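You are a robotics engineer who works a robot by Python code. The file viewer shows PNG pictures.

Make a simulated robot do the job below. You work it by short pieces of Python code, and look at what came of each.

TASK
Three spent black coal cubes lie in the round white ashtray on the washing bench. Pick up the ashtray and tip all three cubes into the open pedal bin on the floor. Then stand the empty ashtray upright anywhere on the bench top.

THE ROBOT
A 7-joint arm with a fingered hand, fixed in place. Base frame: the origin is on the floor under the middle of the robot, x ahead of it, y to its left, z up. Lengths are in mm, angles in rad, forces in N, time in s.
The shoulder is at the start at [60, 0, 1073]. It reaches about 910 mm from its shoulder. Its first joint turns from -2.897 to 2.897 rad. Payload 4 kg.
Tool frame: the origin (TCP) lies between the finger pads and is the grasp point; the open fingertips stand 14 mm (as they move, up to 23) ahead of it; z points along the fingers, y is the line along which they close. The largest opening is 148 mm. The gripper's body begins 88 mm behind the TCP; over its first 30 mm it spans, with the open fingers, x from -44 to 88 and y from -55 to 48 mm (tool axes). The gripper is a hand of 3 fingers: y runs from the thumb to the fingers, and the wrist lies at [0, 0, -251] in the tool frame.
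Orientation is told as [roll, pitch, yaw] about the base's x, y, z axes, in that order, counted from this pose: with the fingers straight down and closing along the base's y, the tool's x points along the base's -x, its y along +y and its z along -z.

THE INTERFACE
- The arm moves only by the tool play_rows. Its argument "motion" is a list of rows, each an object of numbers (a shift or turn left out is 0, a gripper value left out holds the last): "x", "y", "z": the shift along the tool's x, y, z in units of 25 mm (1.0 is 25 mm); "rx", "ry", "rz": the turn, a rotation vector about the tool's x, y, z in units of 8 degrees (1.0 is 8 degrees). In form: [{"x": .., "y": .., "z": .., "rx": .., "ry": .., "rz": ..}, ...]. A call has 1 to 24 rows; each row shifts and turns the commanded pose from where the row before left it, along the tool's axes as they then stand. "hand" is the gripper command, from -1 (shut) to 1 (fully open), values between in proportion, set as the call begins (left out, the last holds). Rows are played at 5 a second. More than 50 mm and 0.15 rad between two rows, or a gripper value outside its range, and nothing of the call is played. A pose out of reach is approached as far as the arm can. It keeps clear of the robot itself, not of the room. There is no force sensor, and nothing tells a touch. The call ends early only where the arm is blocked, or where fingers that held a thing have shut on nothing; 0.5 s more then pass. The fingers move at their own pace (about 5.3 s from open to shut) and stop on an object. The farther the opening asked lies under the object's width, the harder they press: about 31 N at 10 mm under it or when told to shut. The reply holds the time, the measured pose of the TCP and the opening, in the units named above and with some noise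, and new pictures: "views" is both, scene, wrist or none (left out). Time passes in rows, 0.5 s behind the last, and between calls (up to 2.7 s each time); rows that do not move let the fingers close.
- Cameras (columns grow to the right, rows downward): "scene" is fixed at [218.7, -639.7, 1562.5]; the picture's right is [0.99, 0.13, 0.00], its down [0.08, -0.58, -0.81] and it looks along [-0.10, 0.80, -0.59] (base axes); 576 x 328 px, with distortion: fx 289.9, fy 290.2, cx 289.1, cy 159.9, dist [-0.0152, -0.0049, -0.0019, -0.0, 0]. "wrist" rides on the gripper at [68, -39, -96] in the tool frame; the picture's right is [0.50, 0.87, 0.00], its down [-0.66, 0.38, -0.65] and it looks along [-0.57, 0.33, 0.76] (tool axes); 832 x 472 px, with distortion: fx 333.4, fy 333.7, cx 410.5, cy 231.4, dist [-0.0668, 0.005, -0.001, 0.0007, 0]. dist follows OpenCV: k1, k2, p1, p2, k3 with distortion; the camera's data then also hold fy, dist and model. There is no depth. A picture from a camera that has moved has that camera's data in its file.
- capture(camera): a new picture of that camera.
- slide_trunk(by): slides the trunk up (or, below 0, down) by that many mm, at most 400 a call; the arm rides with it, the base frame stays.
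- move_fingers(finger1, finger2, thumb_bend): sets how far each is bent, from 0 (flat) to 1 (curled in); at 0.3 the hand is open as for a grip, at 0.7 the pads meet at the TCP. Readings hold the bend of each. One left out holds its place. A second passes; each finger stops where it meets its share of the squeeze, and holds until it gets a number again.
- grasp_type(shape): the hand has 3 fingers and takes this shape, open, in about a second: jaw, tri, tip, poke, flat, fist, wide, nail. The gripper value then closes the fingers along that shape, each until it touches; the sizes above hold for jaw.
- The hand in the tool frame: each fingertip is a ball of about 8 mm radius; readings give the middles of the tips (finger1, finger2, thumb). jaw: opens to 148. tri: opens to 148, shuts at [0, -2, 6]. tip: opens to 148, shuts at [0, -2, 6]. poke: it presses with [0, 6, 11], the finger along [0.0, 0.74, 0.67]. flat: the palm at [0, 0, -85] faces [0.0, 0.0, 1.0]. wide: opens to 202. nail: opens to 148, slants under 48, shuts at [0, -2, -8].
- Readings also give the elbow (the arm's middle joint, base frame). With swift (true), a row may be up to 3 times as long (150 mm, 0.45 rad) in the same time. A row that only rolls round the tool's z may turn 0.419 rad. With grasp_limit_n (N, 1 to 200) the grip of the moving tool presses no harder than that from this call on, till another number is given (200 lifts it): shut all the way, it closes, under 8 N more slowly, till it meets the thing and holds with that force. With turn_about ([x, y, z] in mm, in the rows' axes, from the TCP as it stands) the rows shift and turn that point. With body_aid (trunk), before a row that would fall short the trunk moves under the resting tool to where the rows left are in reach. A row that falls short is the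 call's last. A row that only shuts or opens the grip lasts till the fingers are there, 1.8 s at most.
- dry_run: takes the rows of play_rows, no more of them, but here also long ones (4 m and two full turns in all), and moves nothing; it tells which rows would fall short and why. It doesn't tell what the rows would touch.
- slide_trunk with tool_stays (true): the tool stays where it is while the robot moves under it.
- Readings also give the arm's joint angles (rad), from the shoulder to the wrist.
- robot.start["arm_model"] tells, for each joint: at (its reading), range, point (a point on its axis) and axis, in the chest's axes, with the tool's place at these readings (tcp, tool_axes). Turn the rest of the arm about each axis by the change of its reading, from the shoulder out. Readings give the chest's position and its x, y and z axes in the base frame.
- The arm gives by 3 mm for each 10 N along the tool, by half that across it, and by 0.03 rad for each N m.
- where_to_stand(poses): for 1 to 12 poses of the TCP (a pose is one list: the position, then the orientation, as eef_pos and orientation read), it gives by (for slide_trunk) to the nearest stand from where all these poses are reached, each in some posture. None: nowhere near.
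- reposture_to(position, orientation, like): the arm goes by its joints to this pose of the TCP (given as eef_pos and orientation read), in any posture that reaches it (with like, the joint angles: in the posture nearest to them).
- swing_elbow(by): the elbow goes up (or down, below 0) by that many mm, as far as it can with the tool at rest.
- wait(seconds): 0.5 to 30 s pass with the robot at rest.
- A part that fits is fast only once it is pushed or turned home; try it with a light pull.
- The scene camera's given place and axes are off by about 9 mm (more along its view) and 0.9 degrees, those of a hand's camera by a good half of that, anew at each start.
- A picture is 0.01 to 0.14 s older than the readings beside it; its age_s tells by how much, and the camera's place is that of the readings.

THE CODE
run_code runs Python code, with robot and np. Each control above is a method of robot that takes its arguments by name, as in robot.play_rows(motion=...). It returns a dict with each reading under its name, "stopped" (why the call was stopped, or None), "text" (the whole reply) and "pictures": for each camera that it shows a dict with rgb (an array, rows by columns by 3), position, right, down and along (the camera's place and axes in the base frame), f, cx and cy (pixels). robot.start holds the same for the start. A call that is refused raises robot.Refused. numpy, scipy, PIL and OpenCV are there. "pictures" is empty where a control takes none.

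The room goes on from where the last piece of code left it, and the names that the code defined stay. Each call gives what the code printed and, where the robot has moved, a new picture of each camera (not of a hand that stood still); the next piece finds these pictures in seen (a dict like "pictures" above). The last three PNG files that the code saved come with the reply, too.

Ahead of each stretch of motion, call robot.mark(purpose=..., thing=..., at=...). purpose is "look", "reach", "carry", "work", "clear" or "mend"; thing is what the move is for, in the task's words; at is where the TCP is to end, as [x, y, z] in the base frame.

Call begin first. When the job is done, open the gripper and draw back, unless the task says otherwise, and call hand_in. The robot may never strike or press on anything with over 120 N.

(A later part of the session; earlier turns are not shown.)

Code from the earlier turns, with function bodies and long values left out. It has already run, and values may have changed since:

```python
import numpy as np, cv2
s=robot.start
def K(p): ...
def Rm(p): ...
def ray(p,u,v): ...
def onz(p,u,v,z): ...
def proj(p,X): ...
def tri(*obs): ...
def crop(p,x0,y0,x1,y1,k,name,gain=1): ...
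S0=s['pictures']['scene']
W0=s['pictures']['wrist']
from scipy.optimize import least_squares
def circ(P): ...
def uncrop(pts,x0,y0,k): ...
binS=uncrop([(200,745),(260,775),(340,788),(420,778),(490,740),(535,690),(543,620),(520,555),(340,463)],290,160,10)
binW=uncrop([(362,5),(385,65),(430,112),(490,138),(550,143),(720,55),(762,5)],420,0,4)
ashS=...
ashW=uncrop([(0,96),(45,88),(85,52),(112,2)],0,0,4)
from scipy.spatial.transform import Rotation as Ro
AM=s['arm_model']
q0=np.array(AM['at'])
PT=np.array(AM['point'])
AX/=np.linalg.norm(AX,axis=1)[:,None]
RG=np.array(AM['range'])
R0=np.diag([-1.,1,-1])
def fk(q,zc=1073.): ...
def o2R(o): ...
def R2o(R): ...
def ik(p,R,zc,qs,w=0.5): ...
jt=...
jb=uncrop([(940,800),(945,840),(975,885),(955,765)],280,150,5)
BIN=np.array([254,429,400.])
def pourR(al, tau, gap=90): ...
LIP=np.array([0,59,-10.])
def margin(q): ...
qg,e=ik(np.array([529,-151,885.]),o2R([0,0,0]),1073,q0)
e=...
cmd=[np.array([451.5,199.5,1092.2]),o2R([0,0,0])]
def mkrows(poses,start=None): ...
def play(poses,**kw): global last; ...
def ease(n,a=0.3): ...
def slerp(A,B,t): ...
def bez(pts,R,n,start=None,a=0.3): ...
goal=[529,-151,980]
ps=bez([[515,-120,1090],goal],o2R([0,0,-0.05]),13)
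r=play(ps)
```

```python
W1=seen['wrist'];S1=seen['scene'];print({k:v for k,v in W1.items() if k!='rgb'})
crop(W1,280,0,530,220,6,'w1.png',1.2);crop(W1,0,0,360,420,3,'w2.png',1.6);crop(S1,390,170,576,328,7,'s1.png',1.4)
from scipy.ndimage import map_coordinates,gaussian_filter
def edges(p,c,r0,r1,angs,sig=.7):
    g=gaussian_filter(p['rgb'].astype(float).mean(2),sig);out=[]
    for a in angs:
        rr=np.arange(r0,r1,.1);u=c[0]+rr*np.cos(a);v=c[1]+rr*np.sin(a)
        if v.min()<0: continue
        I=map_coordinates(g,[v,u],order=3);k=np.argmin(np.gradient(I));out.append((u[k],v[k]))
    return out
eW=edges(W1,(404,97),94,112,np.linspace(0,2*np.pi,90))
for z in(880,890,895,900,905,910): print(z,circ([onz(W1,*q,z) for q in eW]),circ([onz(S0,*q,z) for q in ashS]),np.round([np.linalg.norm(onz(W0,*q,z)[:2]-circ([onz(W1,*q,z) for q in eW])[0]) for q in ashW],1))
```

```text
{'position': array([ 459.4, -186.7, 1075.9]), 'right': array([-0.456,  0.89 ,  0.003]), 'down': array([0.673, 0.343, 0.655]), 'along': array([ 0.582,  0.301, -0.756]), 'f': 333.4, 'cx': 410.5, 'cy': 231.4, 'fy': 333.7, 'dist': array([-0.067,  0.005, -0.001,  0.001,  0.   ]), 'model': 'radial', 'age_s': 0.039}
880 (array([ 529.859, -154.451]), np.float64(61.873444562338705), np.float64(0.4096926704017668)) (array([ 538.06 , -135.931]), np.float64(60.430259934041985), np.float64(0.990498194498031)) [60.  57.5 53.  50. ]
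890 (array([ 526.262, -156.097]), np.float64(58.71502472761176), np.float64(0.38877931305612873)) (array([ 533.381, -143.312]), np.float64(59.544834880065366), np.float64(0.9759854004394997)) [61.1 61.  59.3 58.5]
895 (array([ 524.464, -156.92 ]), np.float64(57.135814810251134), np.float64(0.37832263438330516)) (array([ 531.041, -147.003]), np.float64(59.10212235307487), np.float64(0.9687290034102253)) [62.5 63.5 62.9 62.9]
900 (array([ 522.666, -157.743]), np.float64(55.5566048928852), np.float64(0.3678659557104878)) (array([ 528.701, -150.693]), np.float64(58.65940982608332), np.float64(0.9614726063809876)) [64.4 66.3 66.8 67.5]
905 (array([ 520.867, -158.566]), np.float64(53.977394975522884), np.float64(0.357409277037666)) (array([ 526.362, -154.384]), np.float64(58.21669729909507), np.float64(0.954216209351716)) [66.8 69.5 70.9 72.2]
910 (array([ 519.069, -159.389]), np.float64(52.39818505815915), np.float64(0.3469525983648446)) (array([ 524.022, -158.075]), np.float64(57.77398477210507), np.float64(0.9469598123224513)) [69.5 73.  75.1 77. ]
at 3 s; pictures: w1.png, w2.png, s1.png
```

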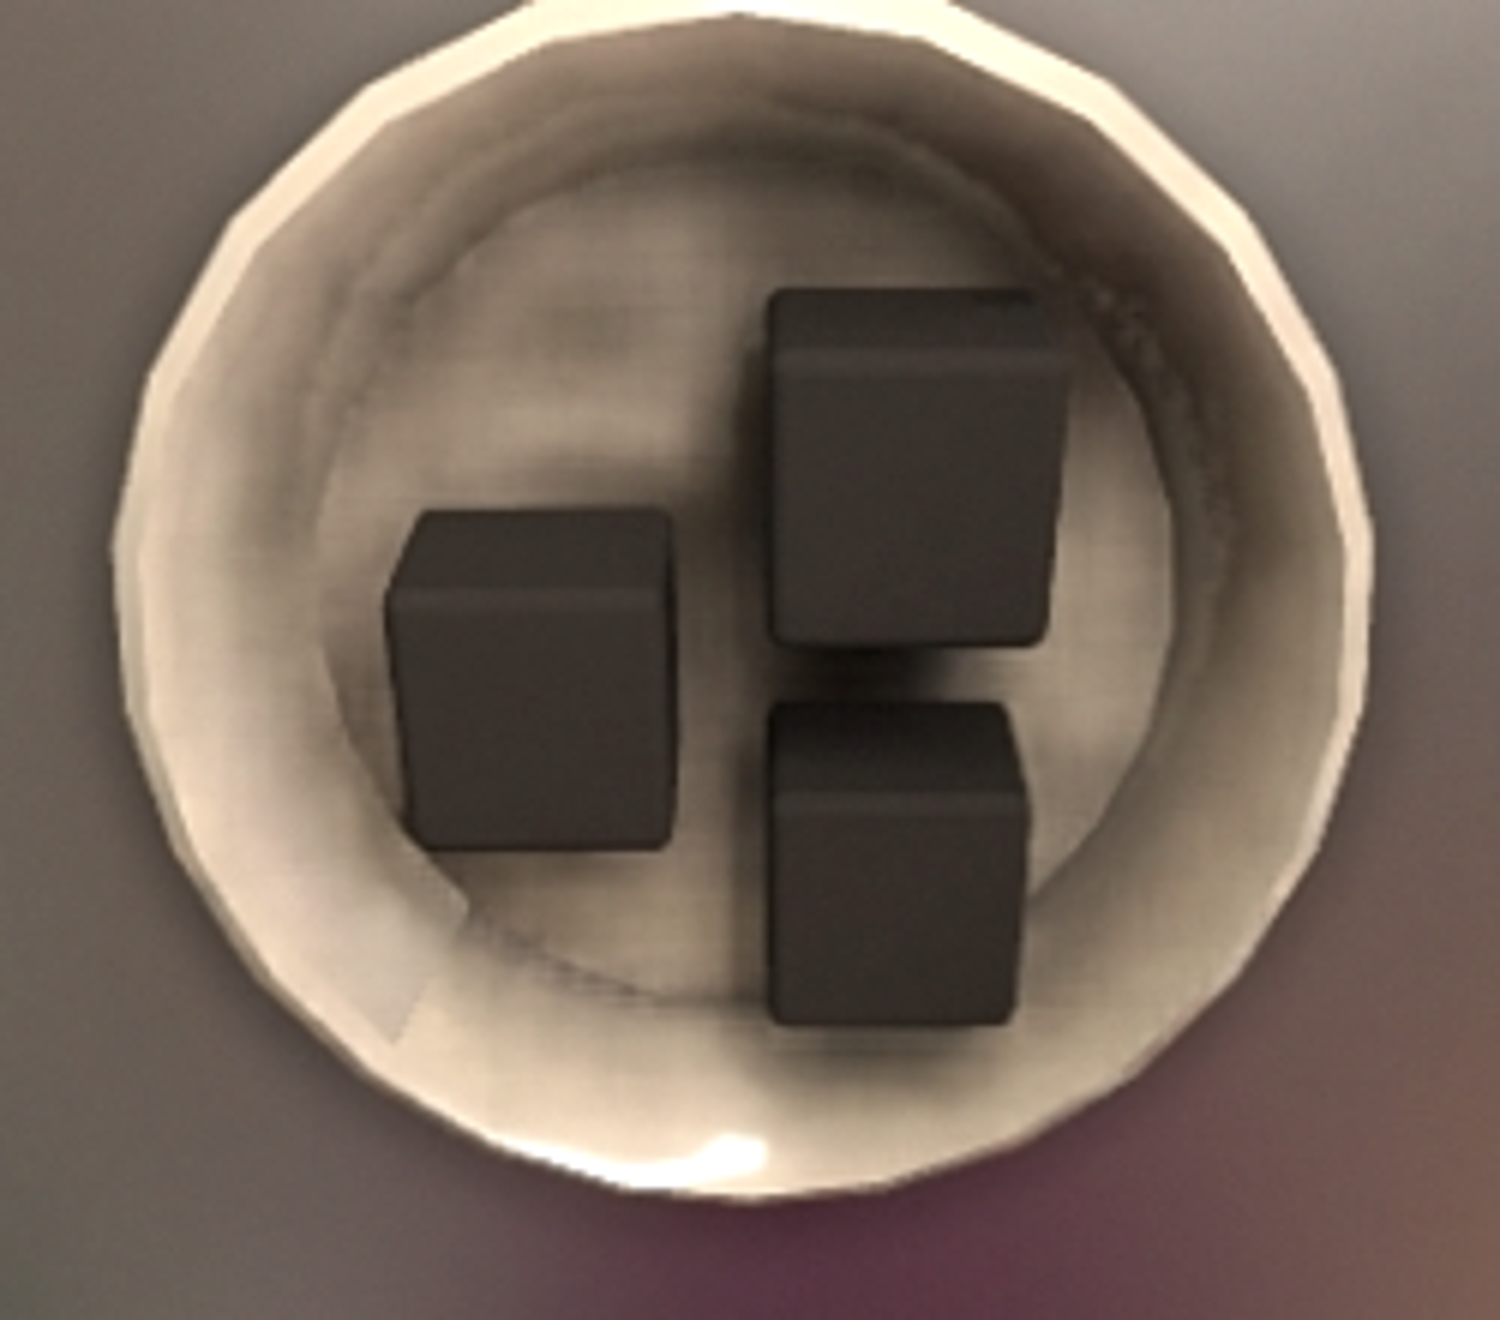

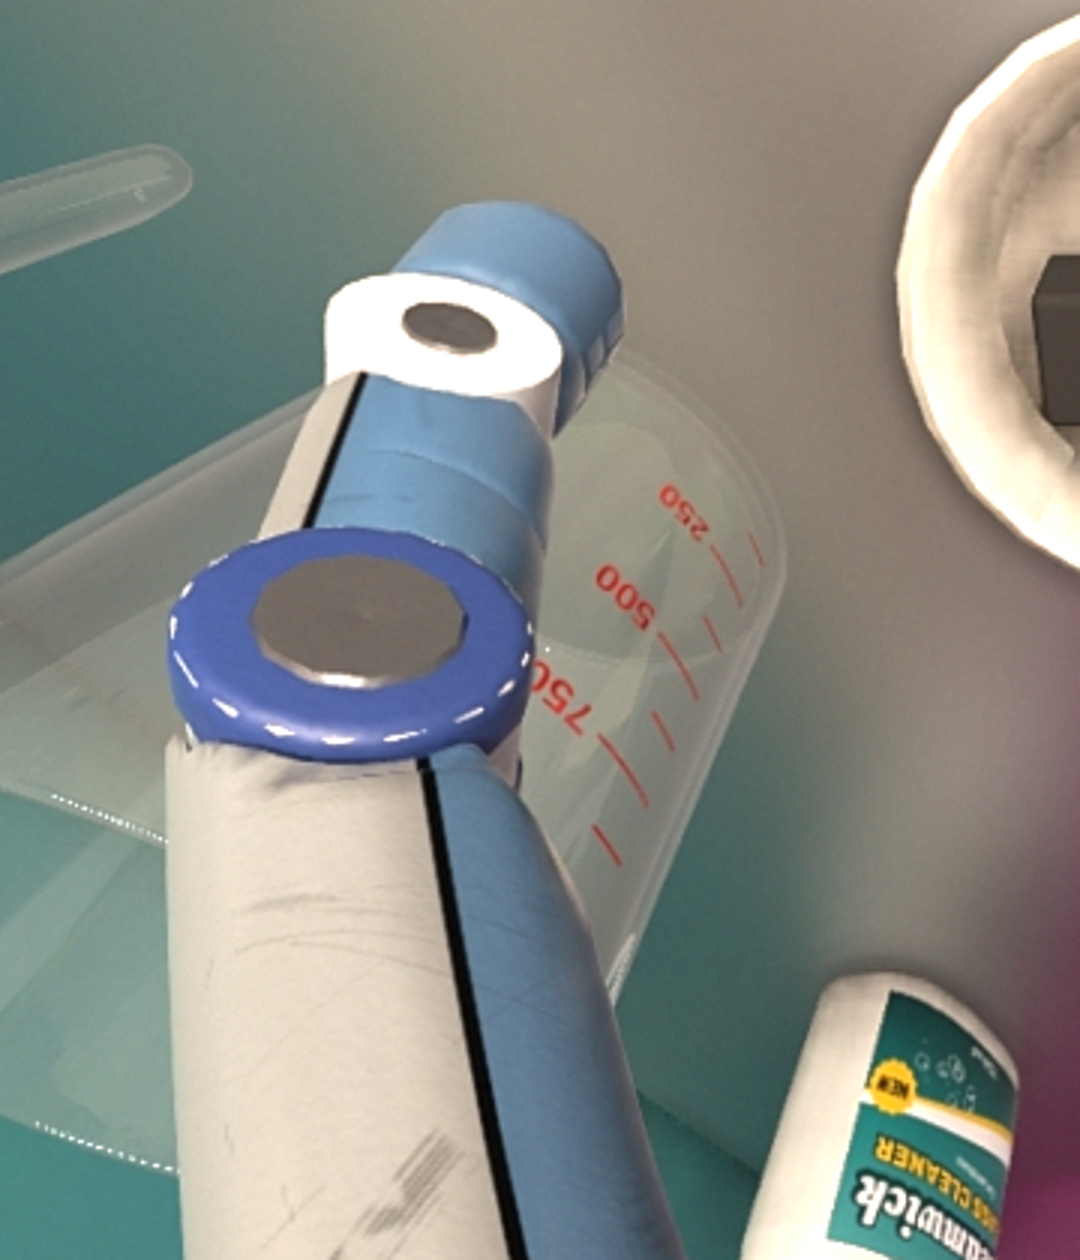

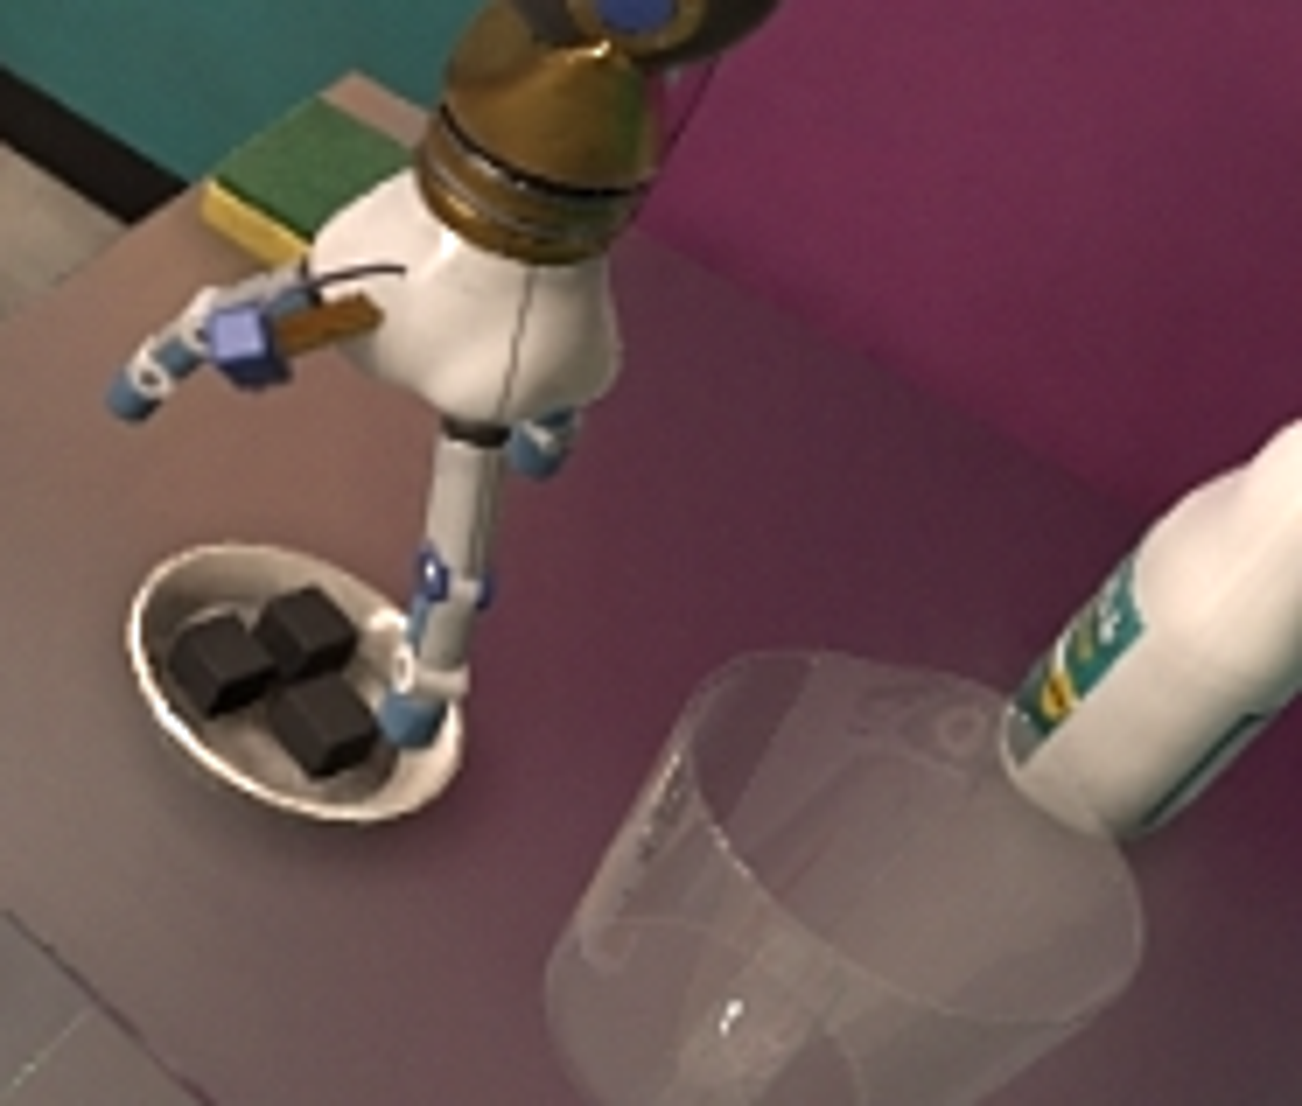

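```python
crop(W1,500,230,700,400,7,'w1.png',1.5);crop(W1,660,0,832,200,7,'w2.png',1.5);crop(S0,400,170,480,220,16,'s1.png',1.5)
def tips(rd):
    R=o2R(rd['orientation']);return np.array(rd['eef_pos'])+np.array(rd['fingertips'])@R.T
print(proj(W0,tips(s)),proj(W1,tips(r)),proj(S0,tips(s)),proj(S1,tips(r)))
r1=r
```

```text
[[632.677 113.496]
 [411.529 329.561]
 [191.737 111.104]] [[631.337 110.77 ]
 [408.576 329.5  ]
 [184.217 108.029]] [[371.022 126.039]
 [414.411 128.895]
 [398.957 147.74 ]] [[408.321 231.539]
 [465.897 239.234]
 [448.712 278.46 ]]
at 3 s; pictures: w1.png, w2.png, s1.png
```

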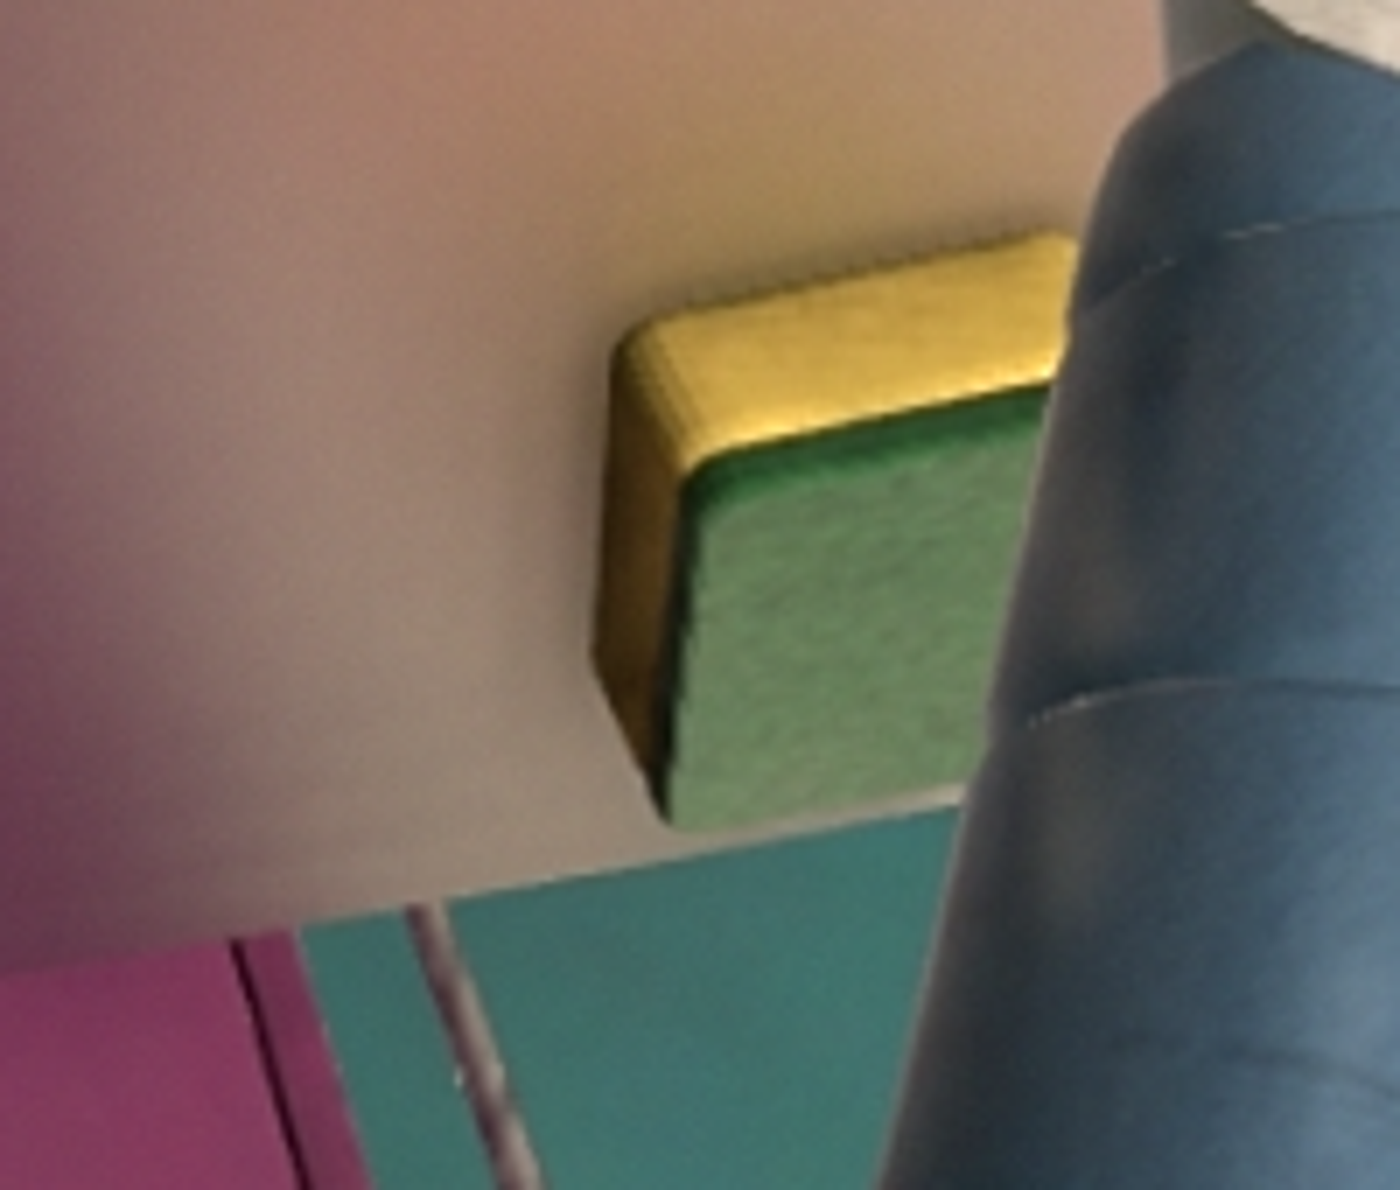

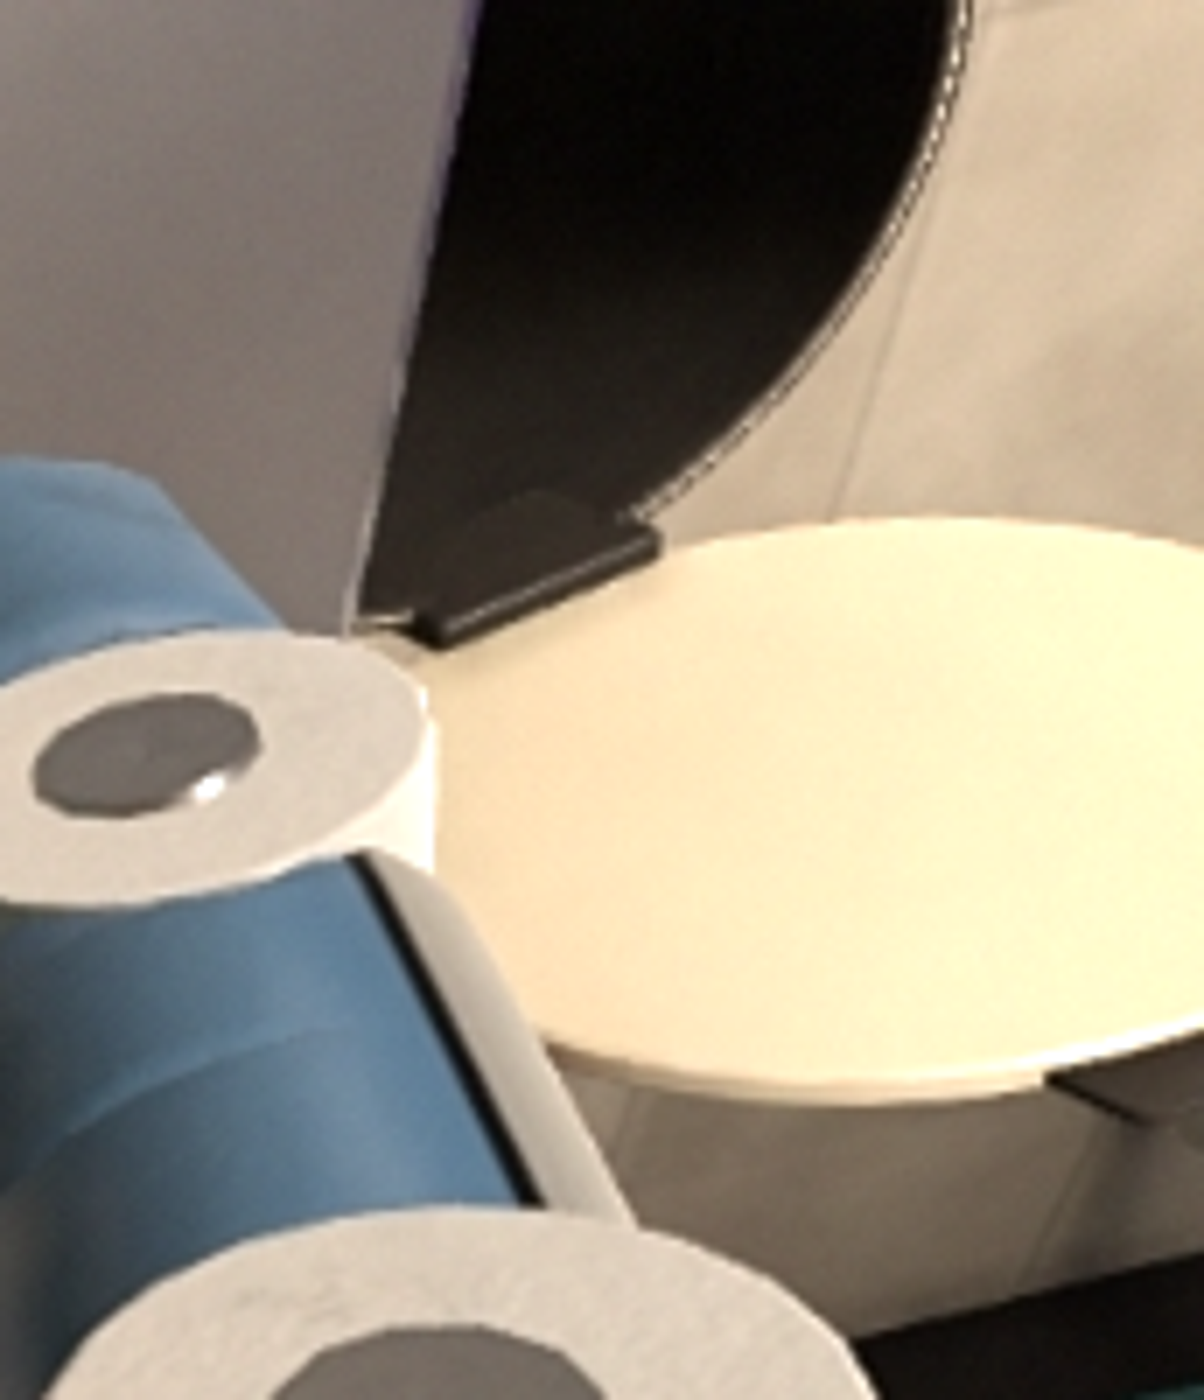

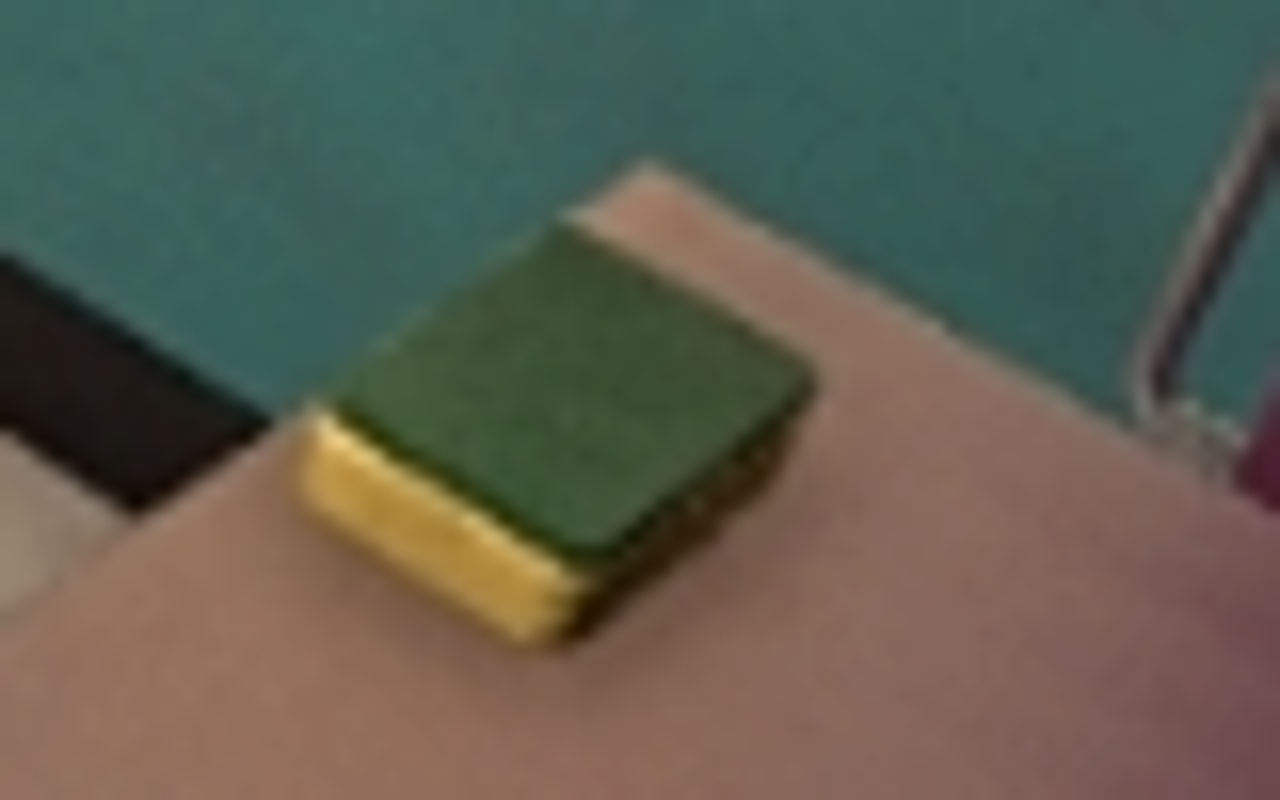

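```python
def U(u,v,x0,y0,k): return uncrop([(u,v)],x0,y0,k)[0]
def adj(p,d):
    q=dict(p);R=Rm(p);u,_,vt=np.linalg.svd(R);R=u@vt
    q['position']=np.array(p['position'])+R@d[:3];R=R@Ro.from_rotvec(d[3:]).as_matrix()
    q['right'],q['down'],q['along']=R.T;return q
views=dict(S=S0,W0=W0,W1=W1)
pts={
 'spA':dict(W0=U(937,577,0,0,4),W1=U(692,465,500,230,7),S=U(590,578,400,170,16)),
 'spAbot':dict(W0=U(975,533,0,0,4),W1=U(635,325,500,230,7),S=U(545,648,400,170,16)),
 'spBbot':dict(W0=U(1175,479,0,0,4),W1=U(1060,230,500,230,7),S=U(300,480,400,170,16)),
 'spD':dict(W0=U(1110,874,0,0,4),W1=U(675,828,500,230,7),S=U(820,372,400,170,16)),
 'spC':dict(W0=U(1303,828,0,0,4),S=U(560,220,400,170,16)),
 'corner':dict(W0=U(1465,940,0,0,4),S=U(648,157,400,170,16)),
 'new':dict(W0=U(14,843,0,0,4),W1=U(893,1085,0,0,3),S=U(1128,397,400,220,8)),
 'hR':dict(W0=U(576,155,420,0,4),W1=U(443,646,660,0,7),S=U(500,508,290,160,10)),
 'hL':dict(W0=U(697,97,420,0,4),W1=U(660,548,660,0,7),S=U(408,452,290,160,10)),
 'tab':dict(W0=U(770,330,420,0,4),W1=U(1045,1078,660,0,7),S=U(590,170,290,160,10)),
}
tipS=[(tips(s)[0],U(1123,372,0,0,3)),(tips(s)[1],U(1253,380,0,0,3)),(tips(s)[2],U(1206,436,0,0,3)),
      (tips(r1)[0],U(131,398,390,170,7)),(tips(r1)[1],U(535,455,390,170,7)),(tips(r1)[2],U(410,722,390,170,7))]
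front=dict(W0=[U(1012,0,0,0,4),U(1200,395,0,0,4),U(1465,940,0,0,4)],W1=[U(484,5,660,0,7),U(412,370,660,0,7),U(358,620,660,0,7)],S=[U(135,517,400,170,16),U(648,157,400,170,16),U(150,608,280,150,5),U(5,712,280,150,5)])
side=dict(W0=[U(1465,940,0,0,4),U(1110,1015,0,0,4)],W1=[U(300,925,500,230,7),U(950,808,500,230,7)],S=[U(648,157,400,170,16),U(1120,425,400,170,16)])
binW1=uncrop([(962,10),(935,150),(870,280),(780,395),(680,490)],660,0,7)
rimobs=dict(S=ashS,W0=ashW,W1=eW[::6])
binobs=dict(S=binS,W0=binW,W1=binW1)
WT=dict(W0);WT.update(position=np.array([68,-39.3,-96.]),right=np.array([.5,.866,0]),down=np.array([-.6555,.3785,-.6535]),along=np.array([-.566,.3268,.7569]))
tipW=[((70.5,41,5.7),(651,105)),((-70.5,41,6.3),(414.5,331)),((0.3,-81.7,6.1),(178,104))]
names=list(pts)
def bundle(usetips=1):
    wv=[k for k in views if k!='S']
    def cams(x):
        C={'S':adj(S0,x[:6])}
        for i,k in enumerate(wv): C[k]=adj(adj(views[k],x[6:12]),x[24+6*i:30+6*i])
        return C
    o=24+6*len(wv)
    def f(x):
        C=cams(x);E=[x[:3]/[7,7,12],x[3:6]/.012,x[6:9]/[4,4,7],x[9:12]/.007]
        for i in range(len(wv)): E+=[x[24+6*i:27+6*i]/.6,x[27+6*i:30+6*i]/.002]
        P=x[o:].reshape(-1,3)
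        for n,X in zip(names,P):
            for k,uv in pts[n].items(): E.append((proj(C[k],X)[0]-uv)/1.0)
        zb=x[12]
        for n in('spAbot','spBbot','corner'): E.append([(P[names.index(n)][2]-zb)/1.5])
        for X,uv in tipS: E.append((proj(C['S'],X)[0]-uv)/.8)
        if usetips:
            for X,uv in tipW: E.append((proj(adj(WT,x[6:12]),X)[0]-uv)/4)
        n1=np.array([-np.sin(x[13]),np.cos(x[13])]);n2=np.array([n1[1],-n1[0]])
        for ob,n,d in((front,n1,x[14]),(side,n2,x[15])):
            for k in ob: E.append([(onz(C[k],*q,zb)[:2]@n-d)/2.5 for q in ob[k]])
        for k in rimobs: E.append([(np.linalg.norm(onz(C[k],*q,x[18])[:2]-x[16:18])-x[19])/(2 if k=='S' else 1) for q in rimobs[k]])
        for k in binobs: E.append([(np.linalg.norm(onz(C[k],*q,x[22])[:2]-x[20:22])-x[23])/4 for q in binobs[k]])
        return np.concatenate([np.ravel(e) for e in E])
    x0=np.r_[np.zeros(12),865,.78,-285,650,527,-156,888,59,254,429,400,114,np.zeros(6*len(wv)),np.concatenate([tri(*[(views[k],*uv) for k,uv in pts[n].items()])[0] for n in names])]
    R=least_squares(f,x0,loss='soft_l1',x_scale='jac');x=R.x;sd=np.sqrt(np.diag(np.linalg.inv(R.jac.T@R.jac)))
    print('rms',np.sqrt(np.mean(R.fun**2)),'scene',x[:6],'wrist',x[6:12]);print('bench',x[12:16],sd[12],'rim',x[16:20],sd[16:20],'bin',x[20:24],sd[20:24]);return x
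xb0=bundle(0);xb=bundle(1)
```

```text
rms 0.3924571982975929 scene [ -1.414   8.332 -14.63   -0.006  -0.011  -0.012] wrist [-3.169  0.111  1.418 -0.006  0.002  0.006]
bench [ 863.259    0.787 -293.119  647.985] 4.081264133828719 rim [ 530.307 -157.024  887.843   59.464] [2.637 3.8   4.504 0.512] bin [247.771 455.699 344.847 120.698] [5.031 7.634 9.21  1.737]
rms 0.39701819304985825 scene [ -1.191   8.79  -13.325  -0.006  -0.01   -0.012] wrist [-1.743 -0.484  5.666 -0.007  0.003  0.006]
bench [ 859.836    0.787 -292.15   651.726] 1.965900324476573 rim [ 532.095 -154.331  883.904   59.646] [1.194 1.136 1.807 0.457] bin [248.796 459.268 340.426 121.081] [4.898 5.931 8.006 1.683]
at 3 s; pictures: none, as the robot has not moved
```

```python
WTc=adj(WT,xb[6:12])
for uv in[(149,108),(120,207)]:
    o,d=ray(WTc,*uv);print('thumb joint',o+d*(11-o[0])/d[0])
W1c=adj(W1,xb[6:12]);S0c=adj(S0,xb[:6])
print('jug base',circ([onz(W1c,u/3,v/3,860) for u,v in[(630,350),(700,400),(760,480),(785,560)]]+[onz(S0c,*q,860) for q in jb]))
print('handle',[onz(W1c,55,58,z) for z in(880,900,930)])
goal=[532,-154.5,885]
robot.mark(purpose='reach',thing='ashtray',at=goal)
r2=play(bez([[532,-154.5,950],goal],cmd[1],8,a=.45))
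```

```text
thumb joint [ 11.    -77.996 -17.184]
thumb joint [ 11.    -66.109 -47.443]
jug base (array([ 643.318, -267.832]), np.float64(44.98723377961065), np.float64(0.7378028581141705))
handle [array([ 586.685, -345.147,  880.   ]), array([ 573.771, -328.583,  900.   ]), array([ 554.4  , -303.736,  930.   ])]
time_s: 5.1
eef_pos: [532.8, -155.2, 884.1]
orientation: [0.004, 0.002, -0.052]
gripper_width: 148.0
shape: jaw
bend: [0.3, 0.3, 0.3]
fingertips: [[70.5, 41.0, 5.7], [-70.5, 41.0, 6.3], [0.3, -81.7, 6.1]]
joint angles: [0.195, 0.646, -0.171, 1.653, 0.141, 0.855, -1.946]
elbow: [283.6, -52.8, 1321.0]
joints allow a turn about the tool's z of: [5.585, -1.92]
trunk travel left (down, up): [-508.0, 82.0]
chest position: [-0.1, -0.8, 1073.5]
chest axes: [[1.0, 0.0, -0.0001], [0.0, 1.0, 0.0], [0.0001, 0.0, 1.0]]
cmd [ 532.  -154.5  885. ] [ 0.    0.   -0.05] stopped None
at 5 s; pictures: scene, wrist
```

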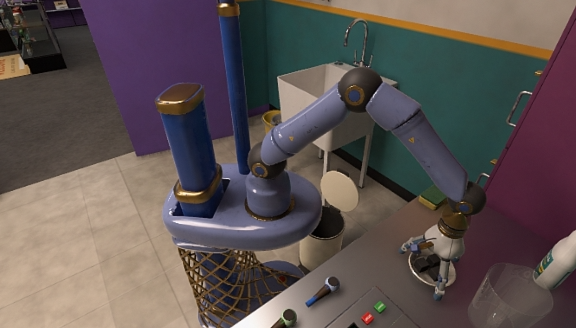

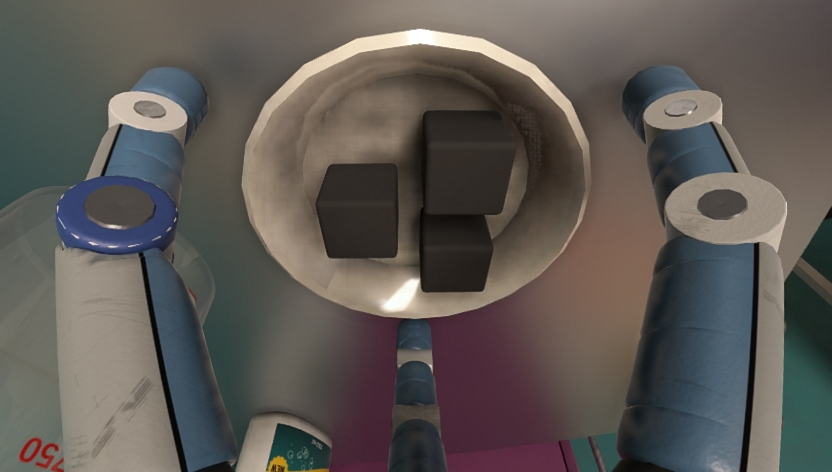

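```python
W2=seen['wrist'];S2=seen['scene'];W2c=adj(W2,xb[6:12])
def rimedges(p,c,r,z,dr=5,n=72):
    g=gaussian_filter(p['rgb'].astype(float).mean(2),.7);out=[]
    for a in np.linspace(0,2*np.pi,n,endpoint=False):
        rr=np.arange(r-dr,r+dr,.05);uv=proj(p,np.c_[c[0]+rr*np.cos(a),c[1]+rr*np.sin(a),z+0*rr])
        if uv.min()<0: continue
        I=map_coordinates(g,[uv[:,1],uv[:,0]],order=1);out.append(uv[np.argmin(np.gradient(I))])
    return out
c,rr_,_=circ([onz(W2c,*q,880) for q in[(242,178),(591,178),(418,29),(412,319),(276,93),(558,92)]])
e2=rimedges(W2c,c,rr_,880,2.5)
for z in(865,870,875,880,885,890): print(z,circ([onz(W1c,*q,z) for q in eW]),circ([onz(W2c,*q,z) for q in e2]))
print('cube bottom',tri((W1c,*U(425,511,280,0,6)),(W2c,330,164)),tri((W1c,*U(668,511,280,0,6)),(W2c,397,163.5)),tri((W1c,*U(778,290,280,0,6)),(W2c,426,111)))
print('cube top',tri((W1c,*U(420,850,280,0,6)),(W2c,330,257.5)),tri((W1c,*U(1040,645,280,0,6)),(W2c,499,214)))
crop(W2,220,10,610,350,4,'w1.png',1.1);crop(S2,390,220,480,310,12,'s1.png',1.5)
```

```text
865 (array([ 538.566, -150.798]), np.float64(65.41589985809772), np.float64(0.4211770105196922)) (array([ 546.746, -145.219]), np.float64(73.24326903927616), np.float64(0.38998443680619493))
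870 (array([ 536.738, -151.669]), np.float64(63.830410797076844), np.float64(0.4109689182304579)) (array([ 543.146, -147.238]), np.float64(69.97924739889709), np.float64(0.3726051245793759))
875 (array([ 534.911, -152.539]), np.float64(62.244921736051325), np.float64(0.4007608259412374)) (array([ 539.546, -149.256]), np.float64(66.71522575851807), np.float64(0.3552258123525588))
880 (array([ 533.083, -153.41 ]), np.float64(60.65943267502408), np.float64(0.39055273365202015)) (array([ 535.946, -151.274]), np.float64(63.45120411813576), np.float64(0.337846500125735))
885 (array([ 531.256, -154.28 ]), np.float64(59.07394361400172), np.float64(0.38034464136279356)) (array([ 532.347, -153.293]), np.float64(60.18718247775775), np.float64(0.32046718789892414))
890 (array([ 529.428, -155.151]), np.float64(57.48845455297168), np.float64(0.37013654907357263)) (array([ 528.747, -155.311]), np.float64(56.92316083737965), np.float64(0.3030878756720971))
cube bottom (array([ 534.768, -187.894,  868.239]), [np.float64(0.08269355814944039), np.float64(0.08269355814945394)]) (array([ 523.961, -166.034,  867.874]), [np.float64(0.5551808654286727), np.float64(0.5551808654287138)]) (array([ 501.1  , -165.917,  869.042]), [np.float64(0.181258740094123), np.float64(0.18125874009413842)])
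cube top (array([ 556.25 , -176.693,  892.812]), [np.float64(0.2804923520801367), np.float64(0.2804923520801308)]) (array([ 512.043, -134.188,  893.433]), [np.float64(0.10826190896627136), np.float64(0.10826190896623084)])
at 5 s; pictures: w1.png, s1.png
```

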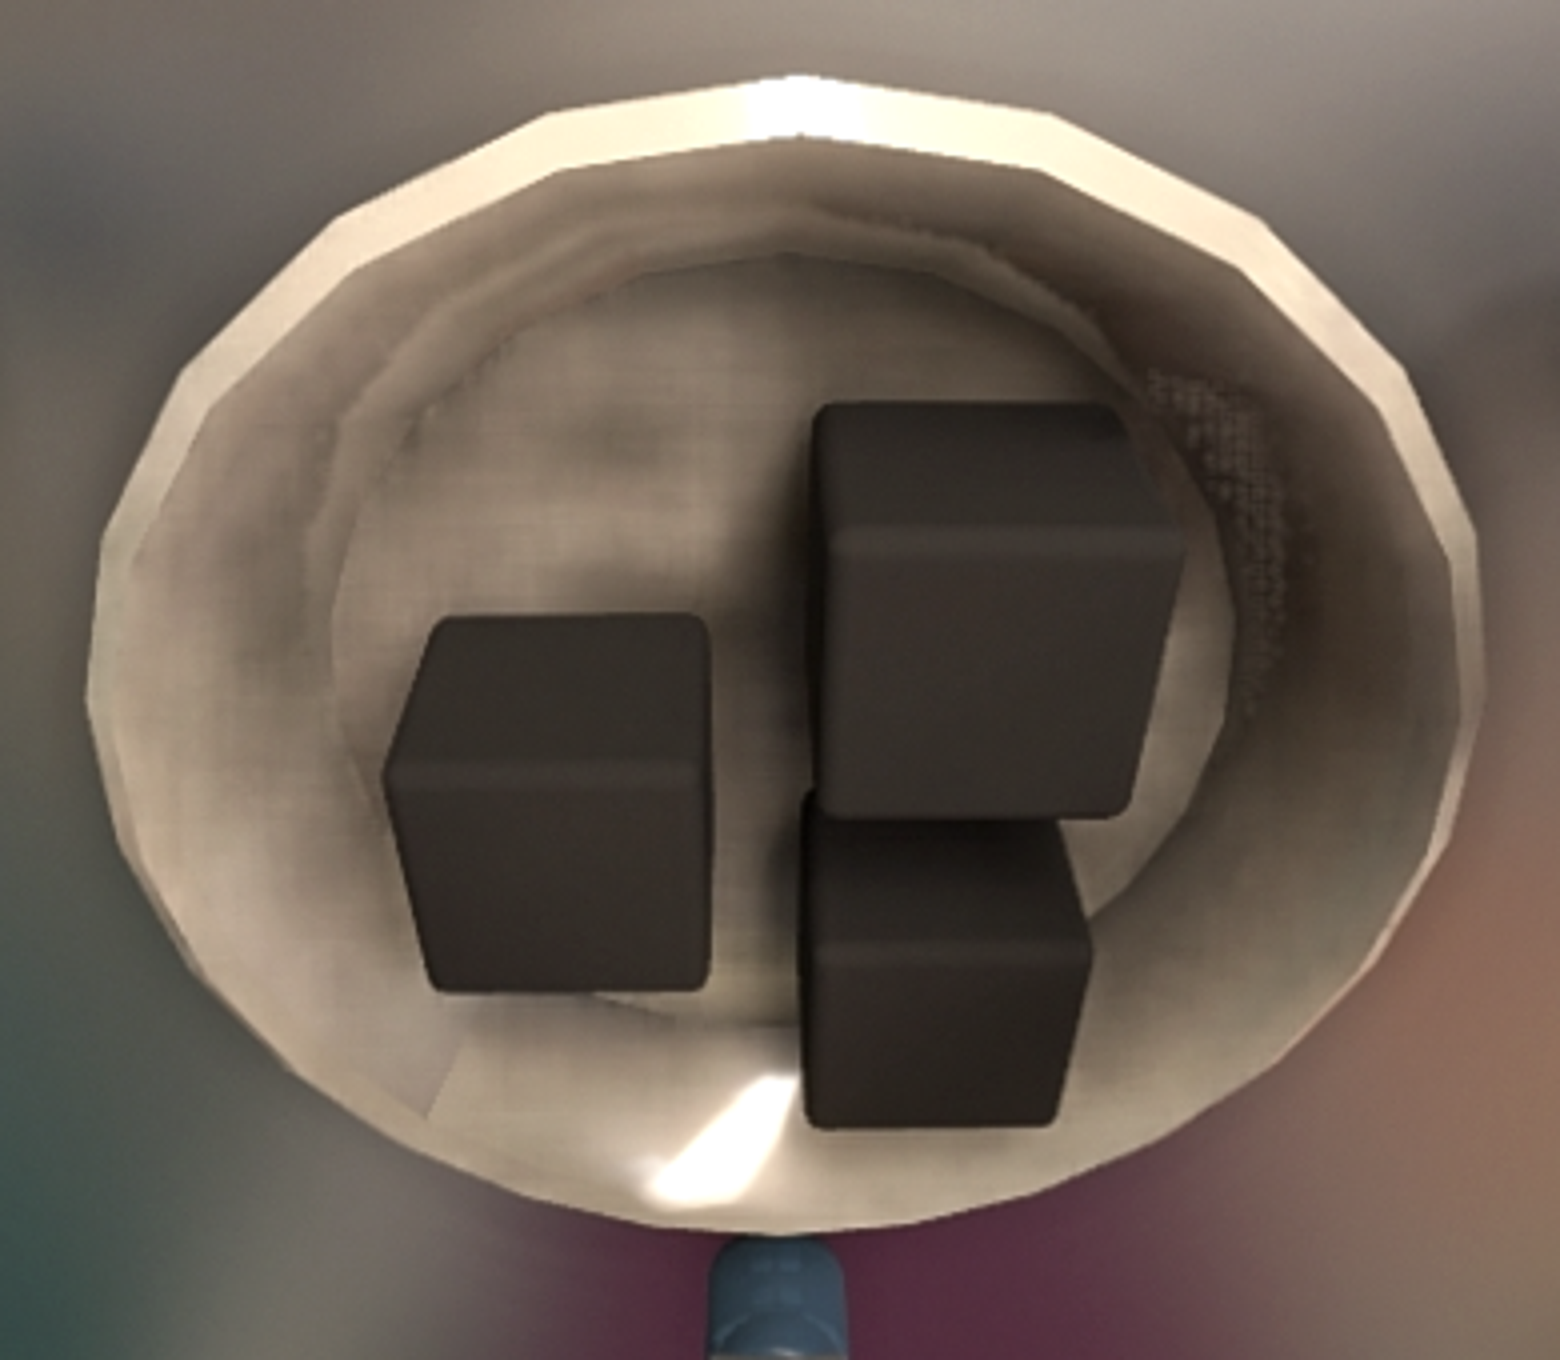

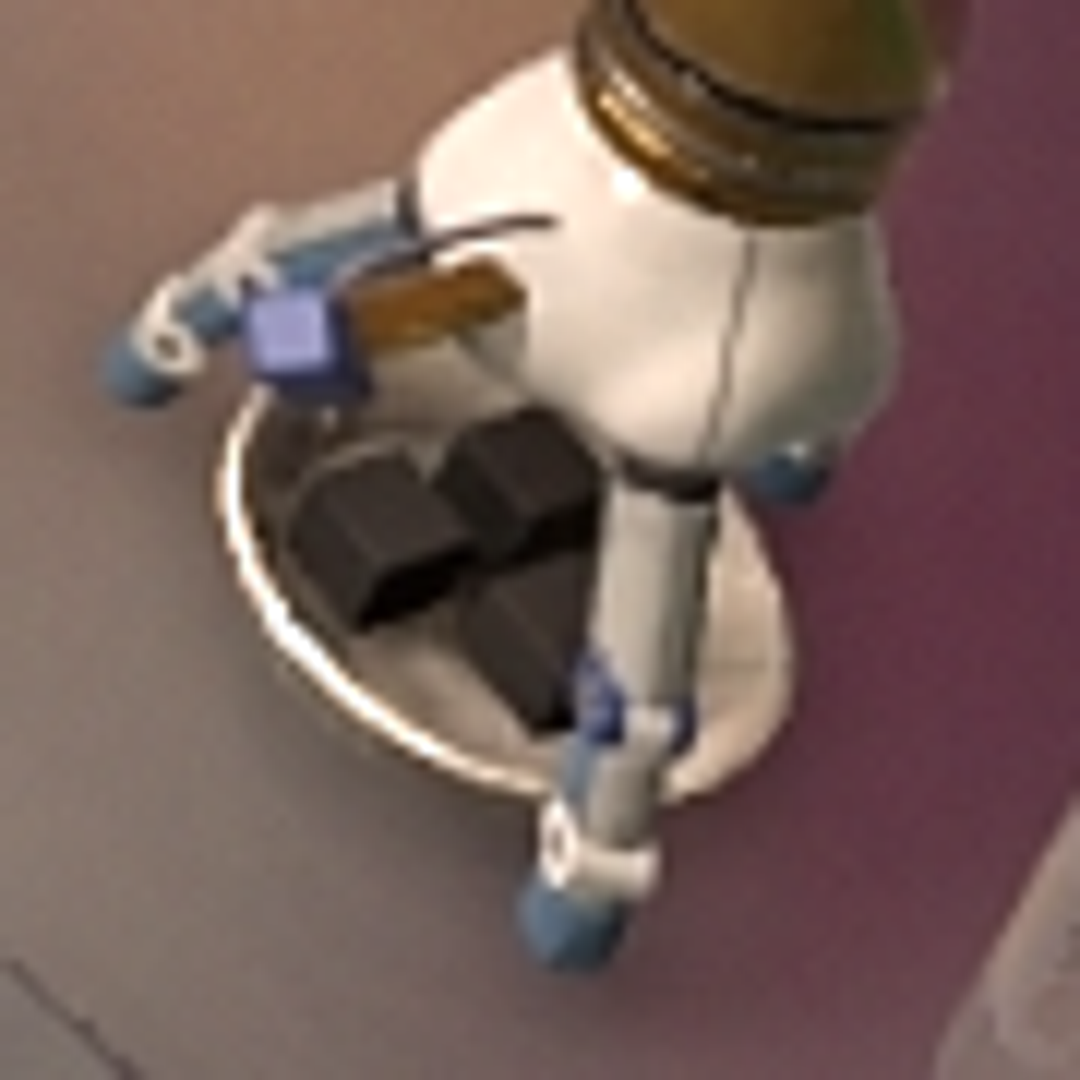

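```python
robot.mark(purpose='reach',thing='ashtray',at=list(cmd[0]))
r3=play([(cmd[0],cmd[1])],hand=-1,grasp_limit_n=22)
```

```text
time_s: 8.4
eef_pos: [533.1, -155.6, 885.0]
orientation: [0.004, 0.002, -0.052]
gripper_width: 108.7
shape: jaw
bend: [0.41, 0.4, 0.41]
fingertips: [[52.8, 31.2, 6.2], [-53.9, 31.1, 5.9], [-0.1, -61.6, 6.3]]
joint angles: [0.195, 0.646, -0.173, 1.651, 0.14, 0.857, -1.946]
elbow: [286.4, -50.7, 1320.5]
joints allow a turn about the tool's z of: [5.585, -1.92]
trunk travel left (down, up): [-508.0, 82.0]
chest position: [-0.0, -0.8, 1073.5]
chest axes: [[1.0, 0.0, -0.0002], [0.0, 1.0, 0.0], [0.0002, 0.0, 1.0]]
cmd [ 532.  -154.5  885. ] [ 0.    0.   -0.05] stopped None
at 8 s; pictures: scene, wrist
```

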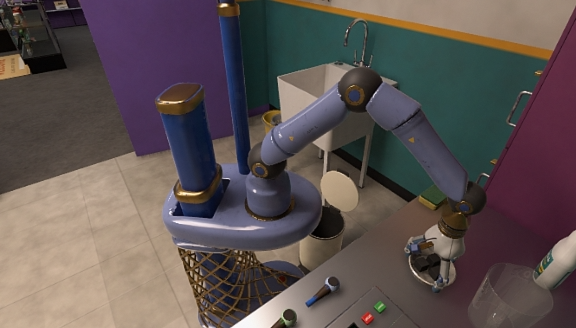

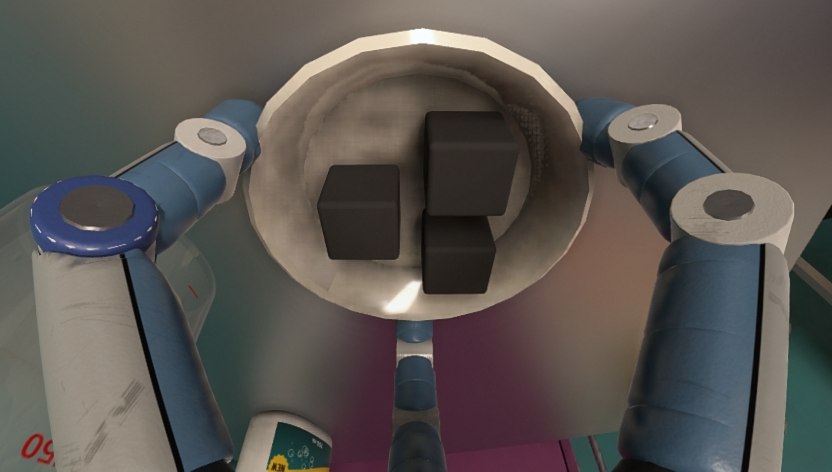

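```python
W3=seen['wrist'];GR=(cmd[0].copy(),cmd[1].copy())
goal=[526,-140,945]
robot.mark(purpose='carry',thing='ashtray',at=goal)
r4=play(bez([[532,-154.5,925],goal],cmd[1],6,a=.5))
```

```text
time_s: 10.4
eef_pos: [525.2, -140.5, 946.3]
orientation: [0.004, 0.002, -0.052]
gripper_width: 105.8
shape: jaw
bend: [0.41, 0.42, 0.42]
fingertips: [[53.4, 30.3, 5.8], [-51.1, 30.8, 7.1], [-0.7, -60.2, 6.1]]
joint angles: [0.166, 0.524, -0.176, 1.651, 0.11, 0.977, -1.901]
elbow: [256.6, -38.8, 1347.0]
joints allow a turn about the tool's z of: [5.585, -1.92]
trunk travel left (down, up): [-508.0, 82.0]
chest position: [-0.0, -0.8, 1073.4]
chest axes: [[1.0, 0.0, -0.0002], [0.0, 1.0, 0.0], [0.0002, 0.0, 1.0]]
cmd [ 526. -140.  945.] [ 0.    0.   -0.05] stopped None
at 10 s; pictures: scene, wrist
```

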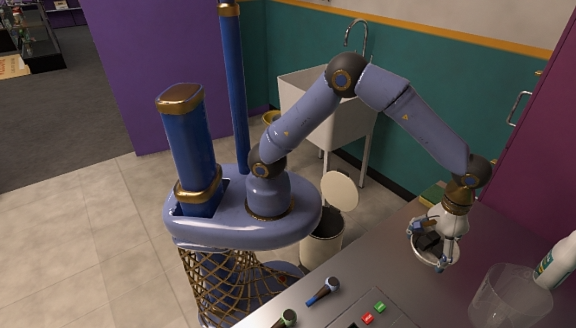

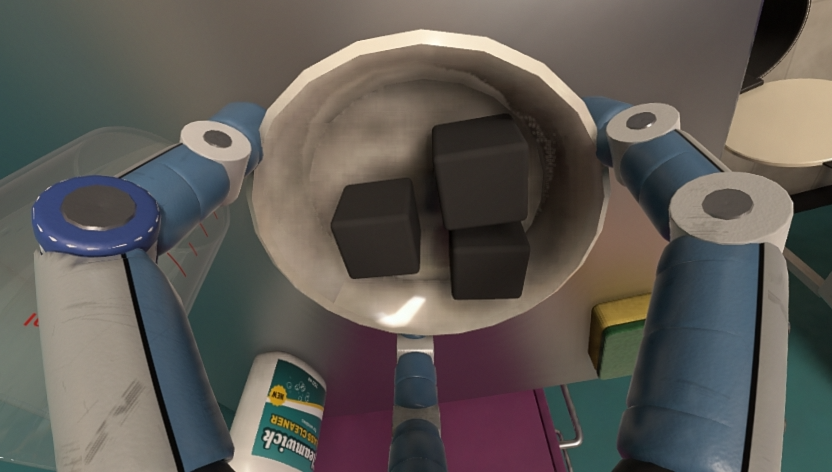

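```python
W4=seen['wrist'];c5=robot.capture(camera='wrist');print(c5['text']);W5=c5['pictures']['wrist']
def inhand(W,guess,name=None):
    p=dict(WTc);p['rgb']=W['rgb'];g=gaussian_filter(W['rgb'].astype(float)[...,0],.7)
    def pl(x,uv):
        n=np.array([x[3],x[4],1.]);o,d=ray(p,*uv);return o+d*((x[:3]-o)@n)/(d@n)
    fit=lambda P:least_squares(lambda x:[np.linalg.norm(pl(x,q)-x[:3])-58.4 for q in P],[0,0,-3,0,0],loss='soft_l1',f_scale=.4)
    x=fit(guess).x
    for it in range(2):
        P=[]
        for a in np.linspace(0,2*np.pi,90,endpoint=False):
            e=np.array([np.cos(a),np.sin(a),-x[3]*np.cos(a)-x[4]*np.sin(a)]);e/=np.linalg.norm(e)
            uv=proj(p,x[:3]+np.arange(56.4,60.4,.05)[:,None]*e);I=map_coordinates(g,[uv[:,1],uv[:,0]],order=1);P.append(uv[np.argmax(abs(np.gradient(I)))])
        R=fit(P);x=R.x
    return x,np.std(R.fun)
print(inhand(W2,[(242,178),(591,178),(418,29),(412,319),(276,93),(558,92)]))
print(inhand(W3,[(245,178),(593,178),(420,29),(414,320),(278,93),(560,92)]))
g4=[(250,185),(611,180),(430,29),(420,336),(286,90),(576,95)]
print(inhand(W4,g4));print(inhand(W5,g4))
crop(W4,180,10,680,380,3,'w1.png',1.1);crop(W5,180,10,680,380,3,'w2.png',1.1);crop(seen['scene'],390,195,480,285,12,'s1.png',1.5)
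```

```text
taken
(array([ 1.619, -0.482, -1.107, -0.009,  0.007]), np.float64(0.497024572694544))
(array([ 2.087,  0.091, -1.717, -0.018,  0.016]), np.float64(0.6484257013592261))
(array([ 3.475,  1.458, -7.688, -0.027,  0.069]), np.float64(0.6370838165622429))
(array([ 3.452,  1.426, -7.602, -0.028,  0.07 ]), np.float64(0.6486603402200298))
at 10 s; pictures: w1.png, w2.png, s1.png
```

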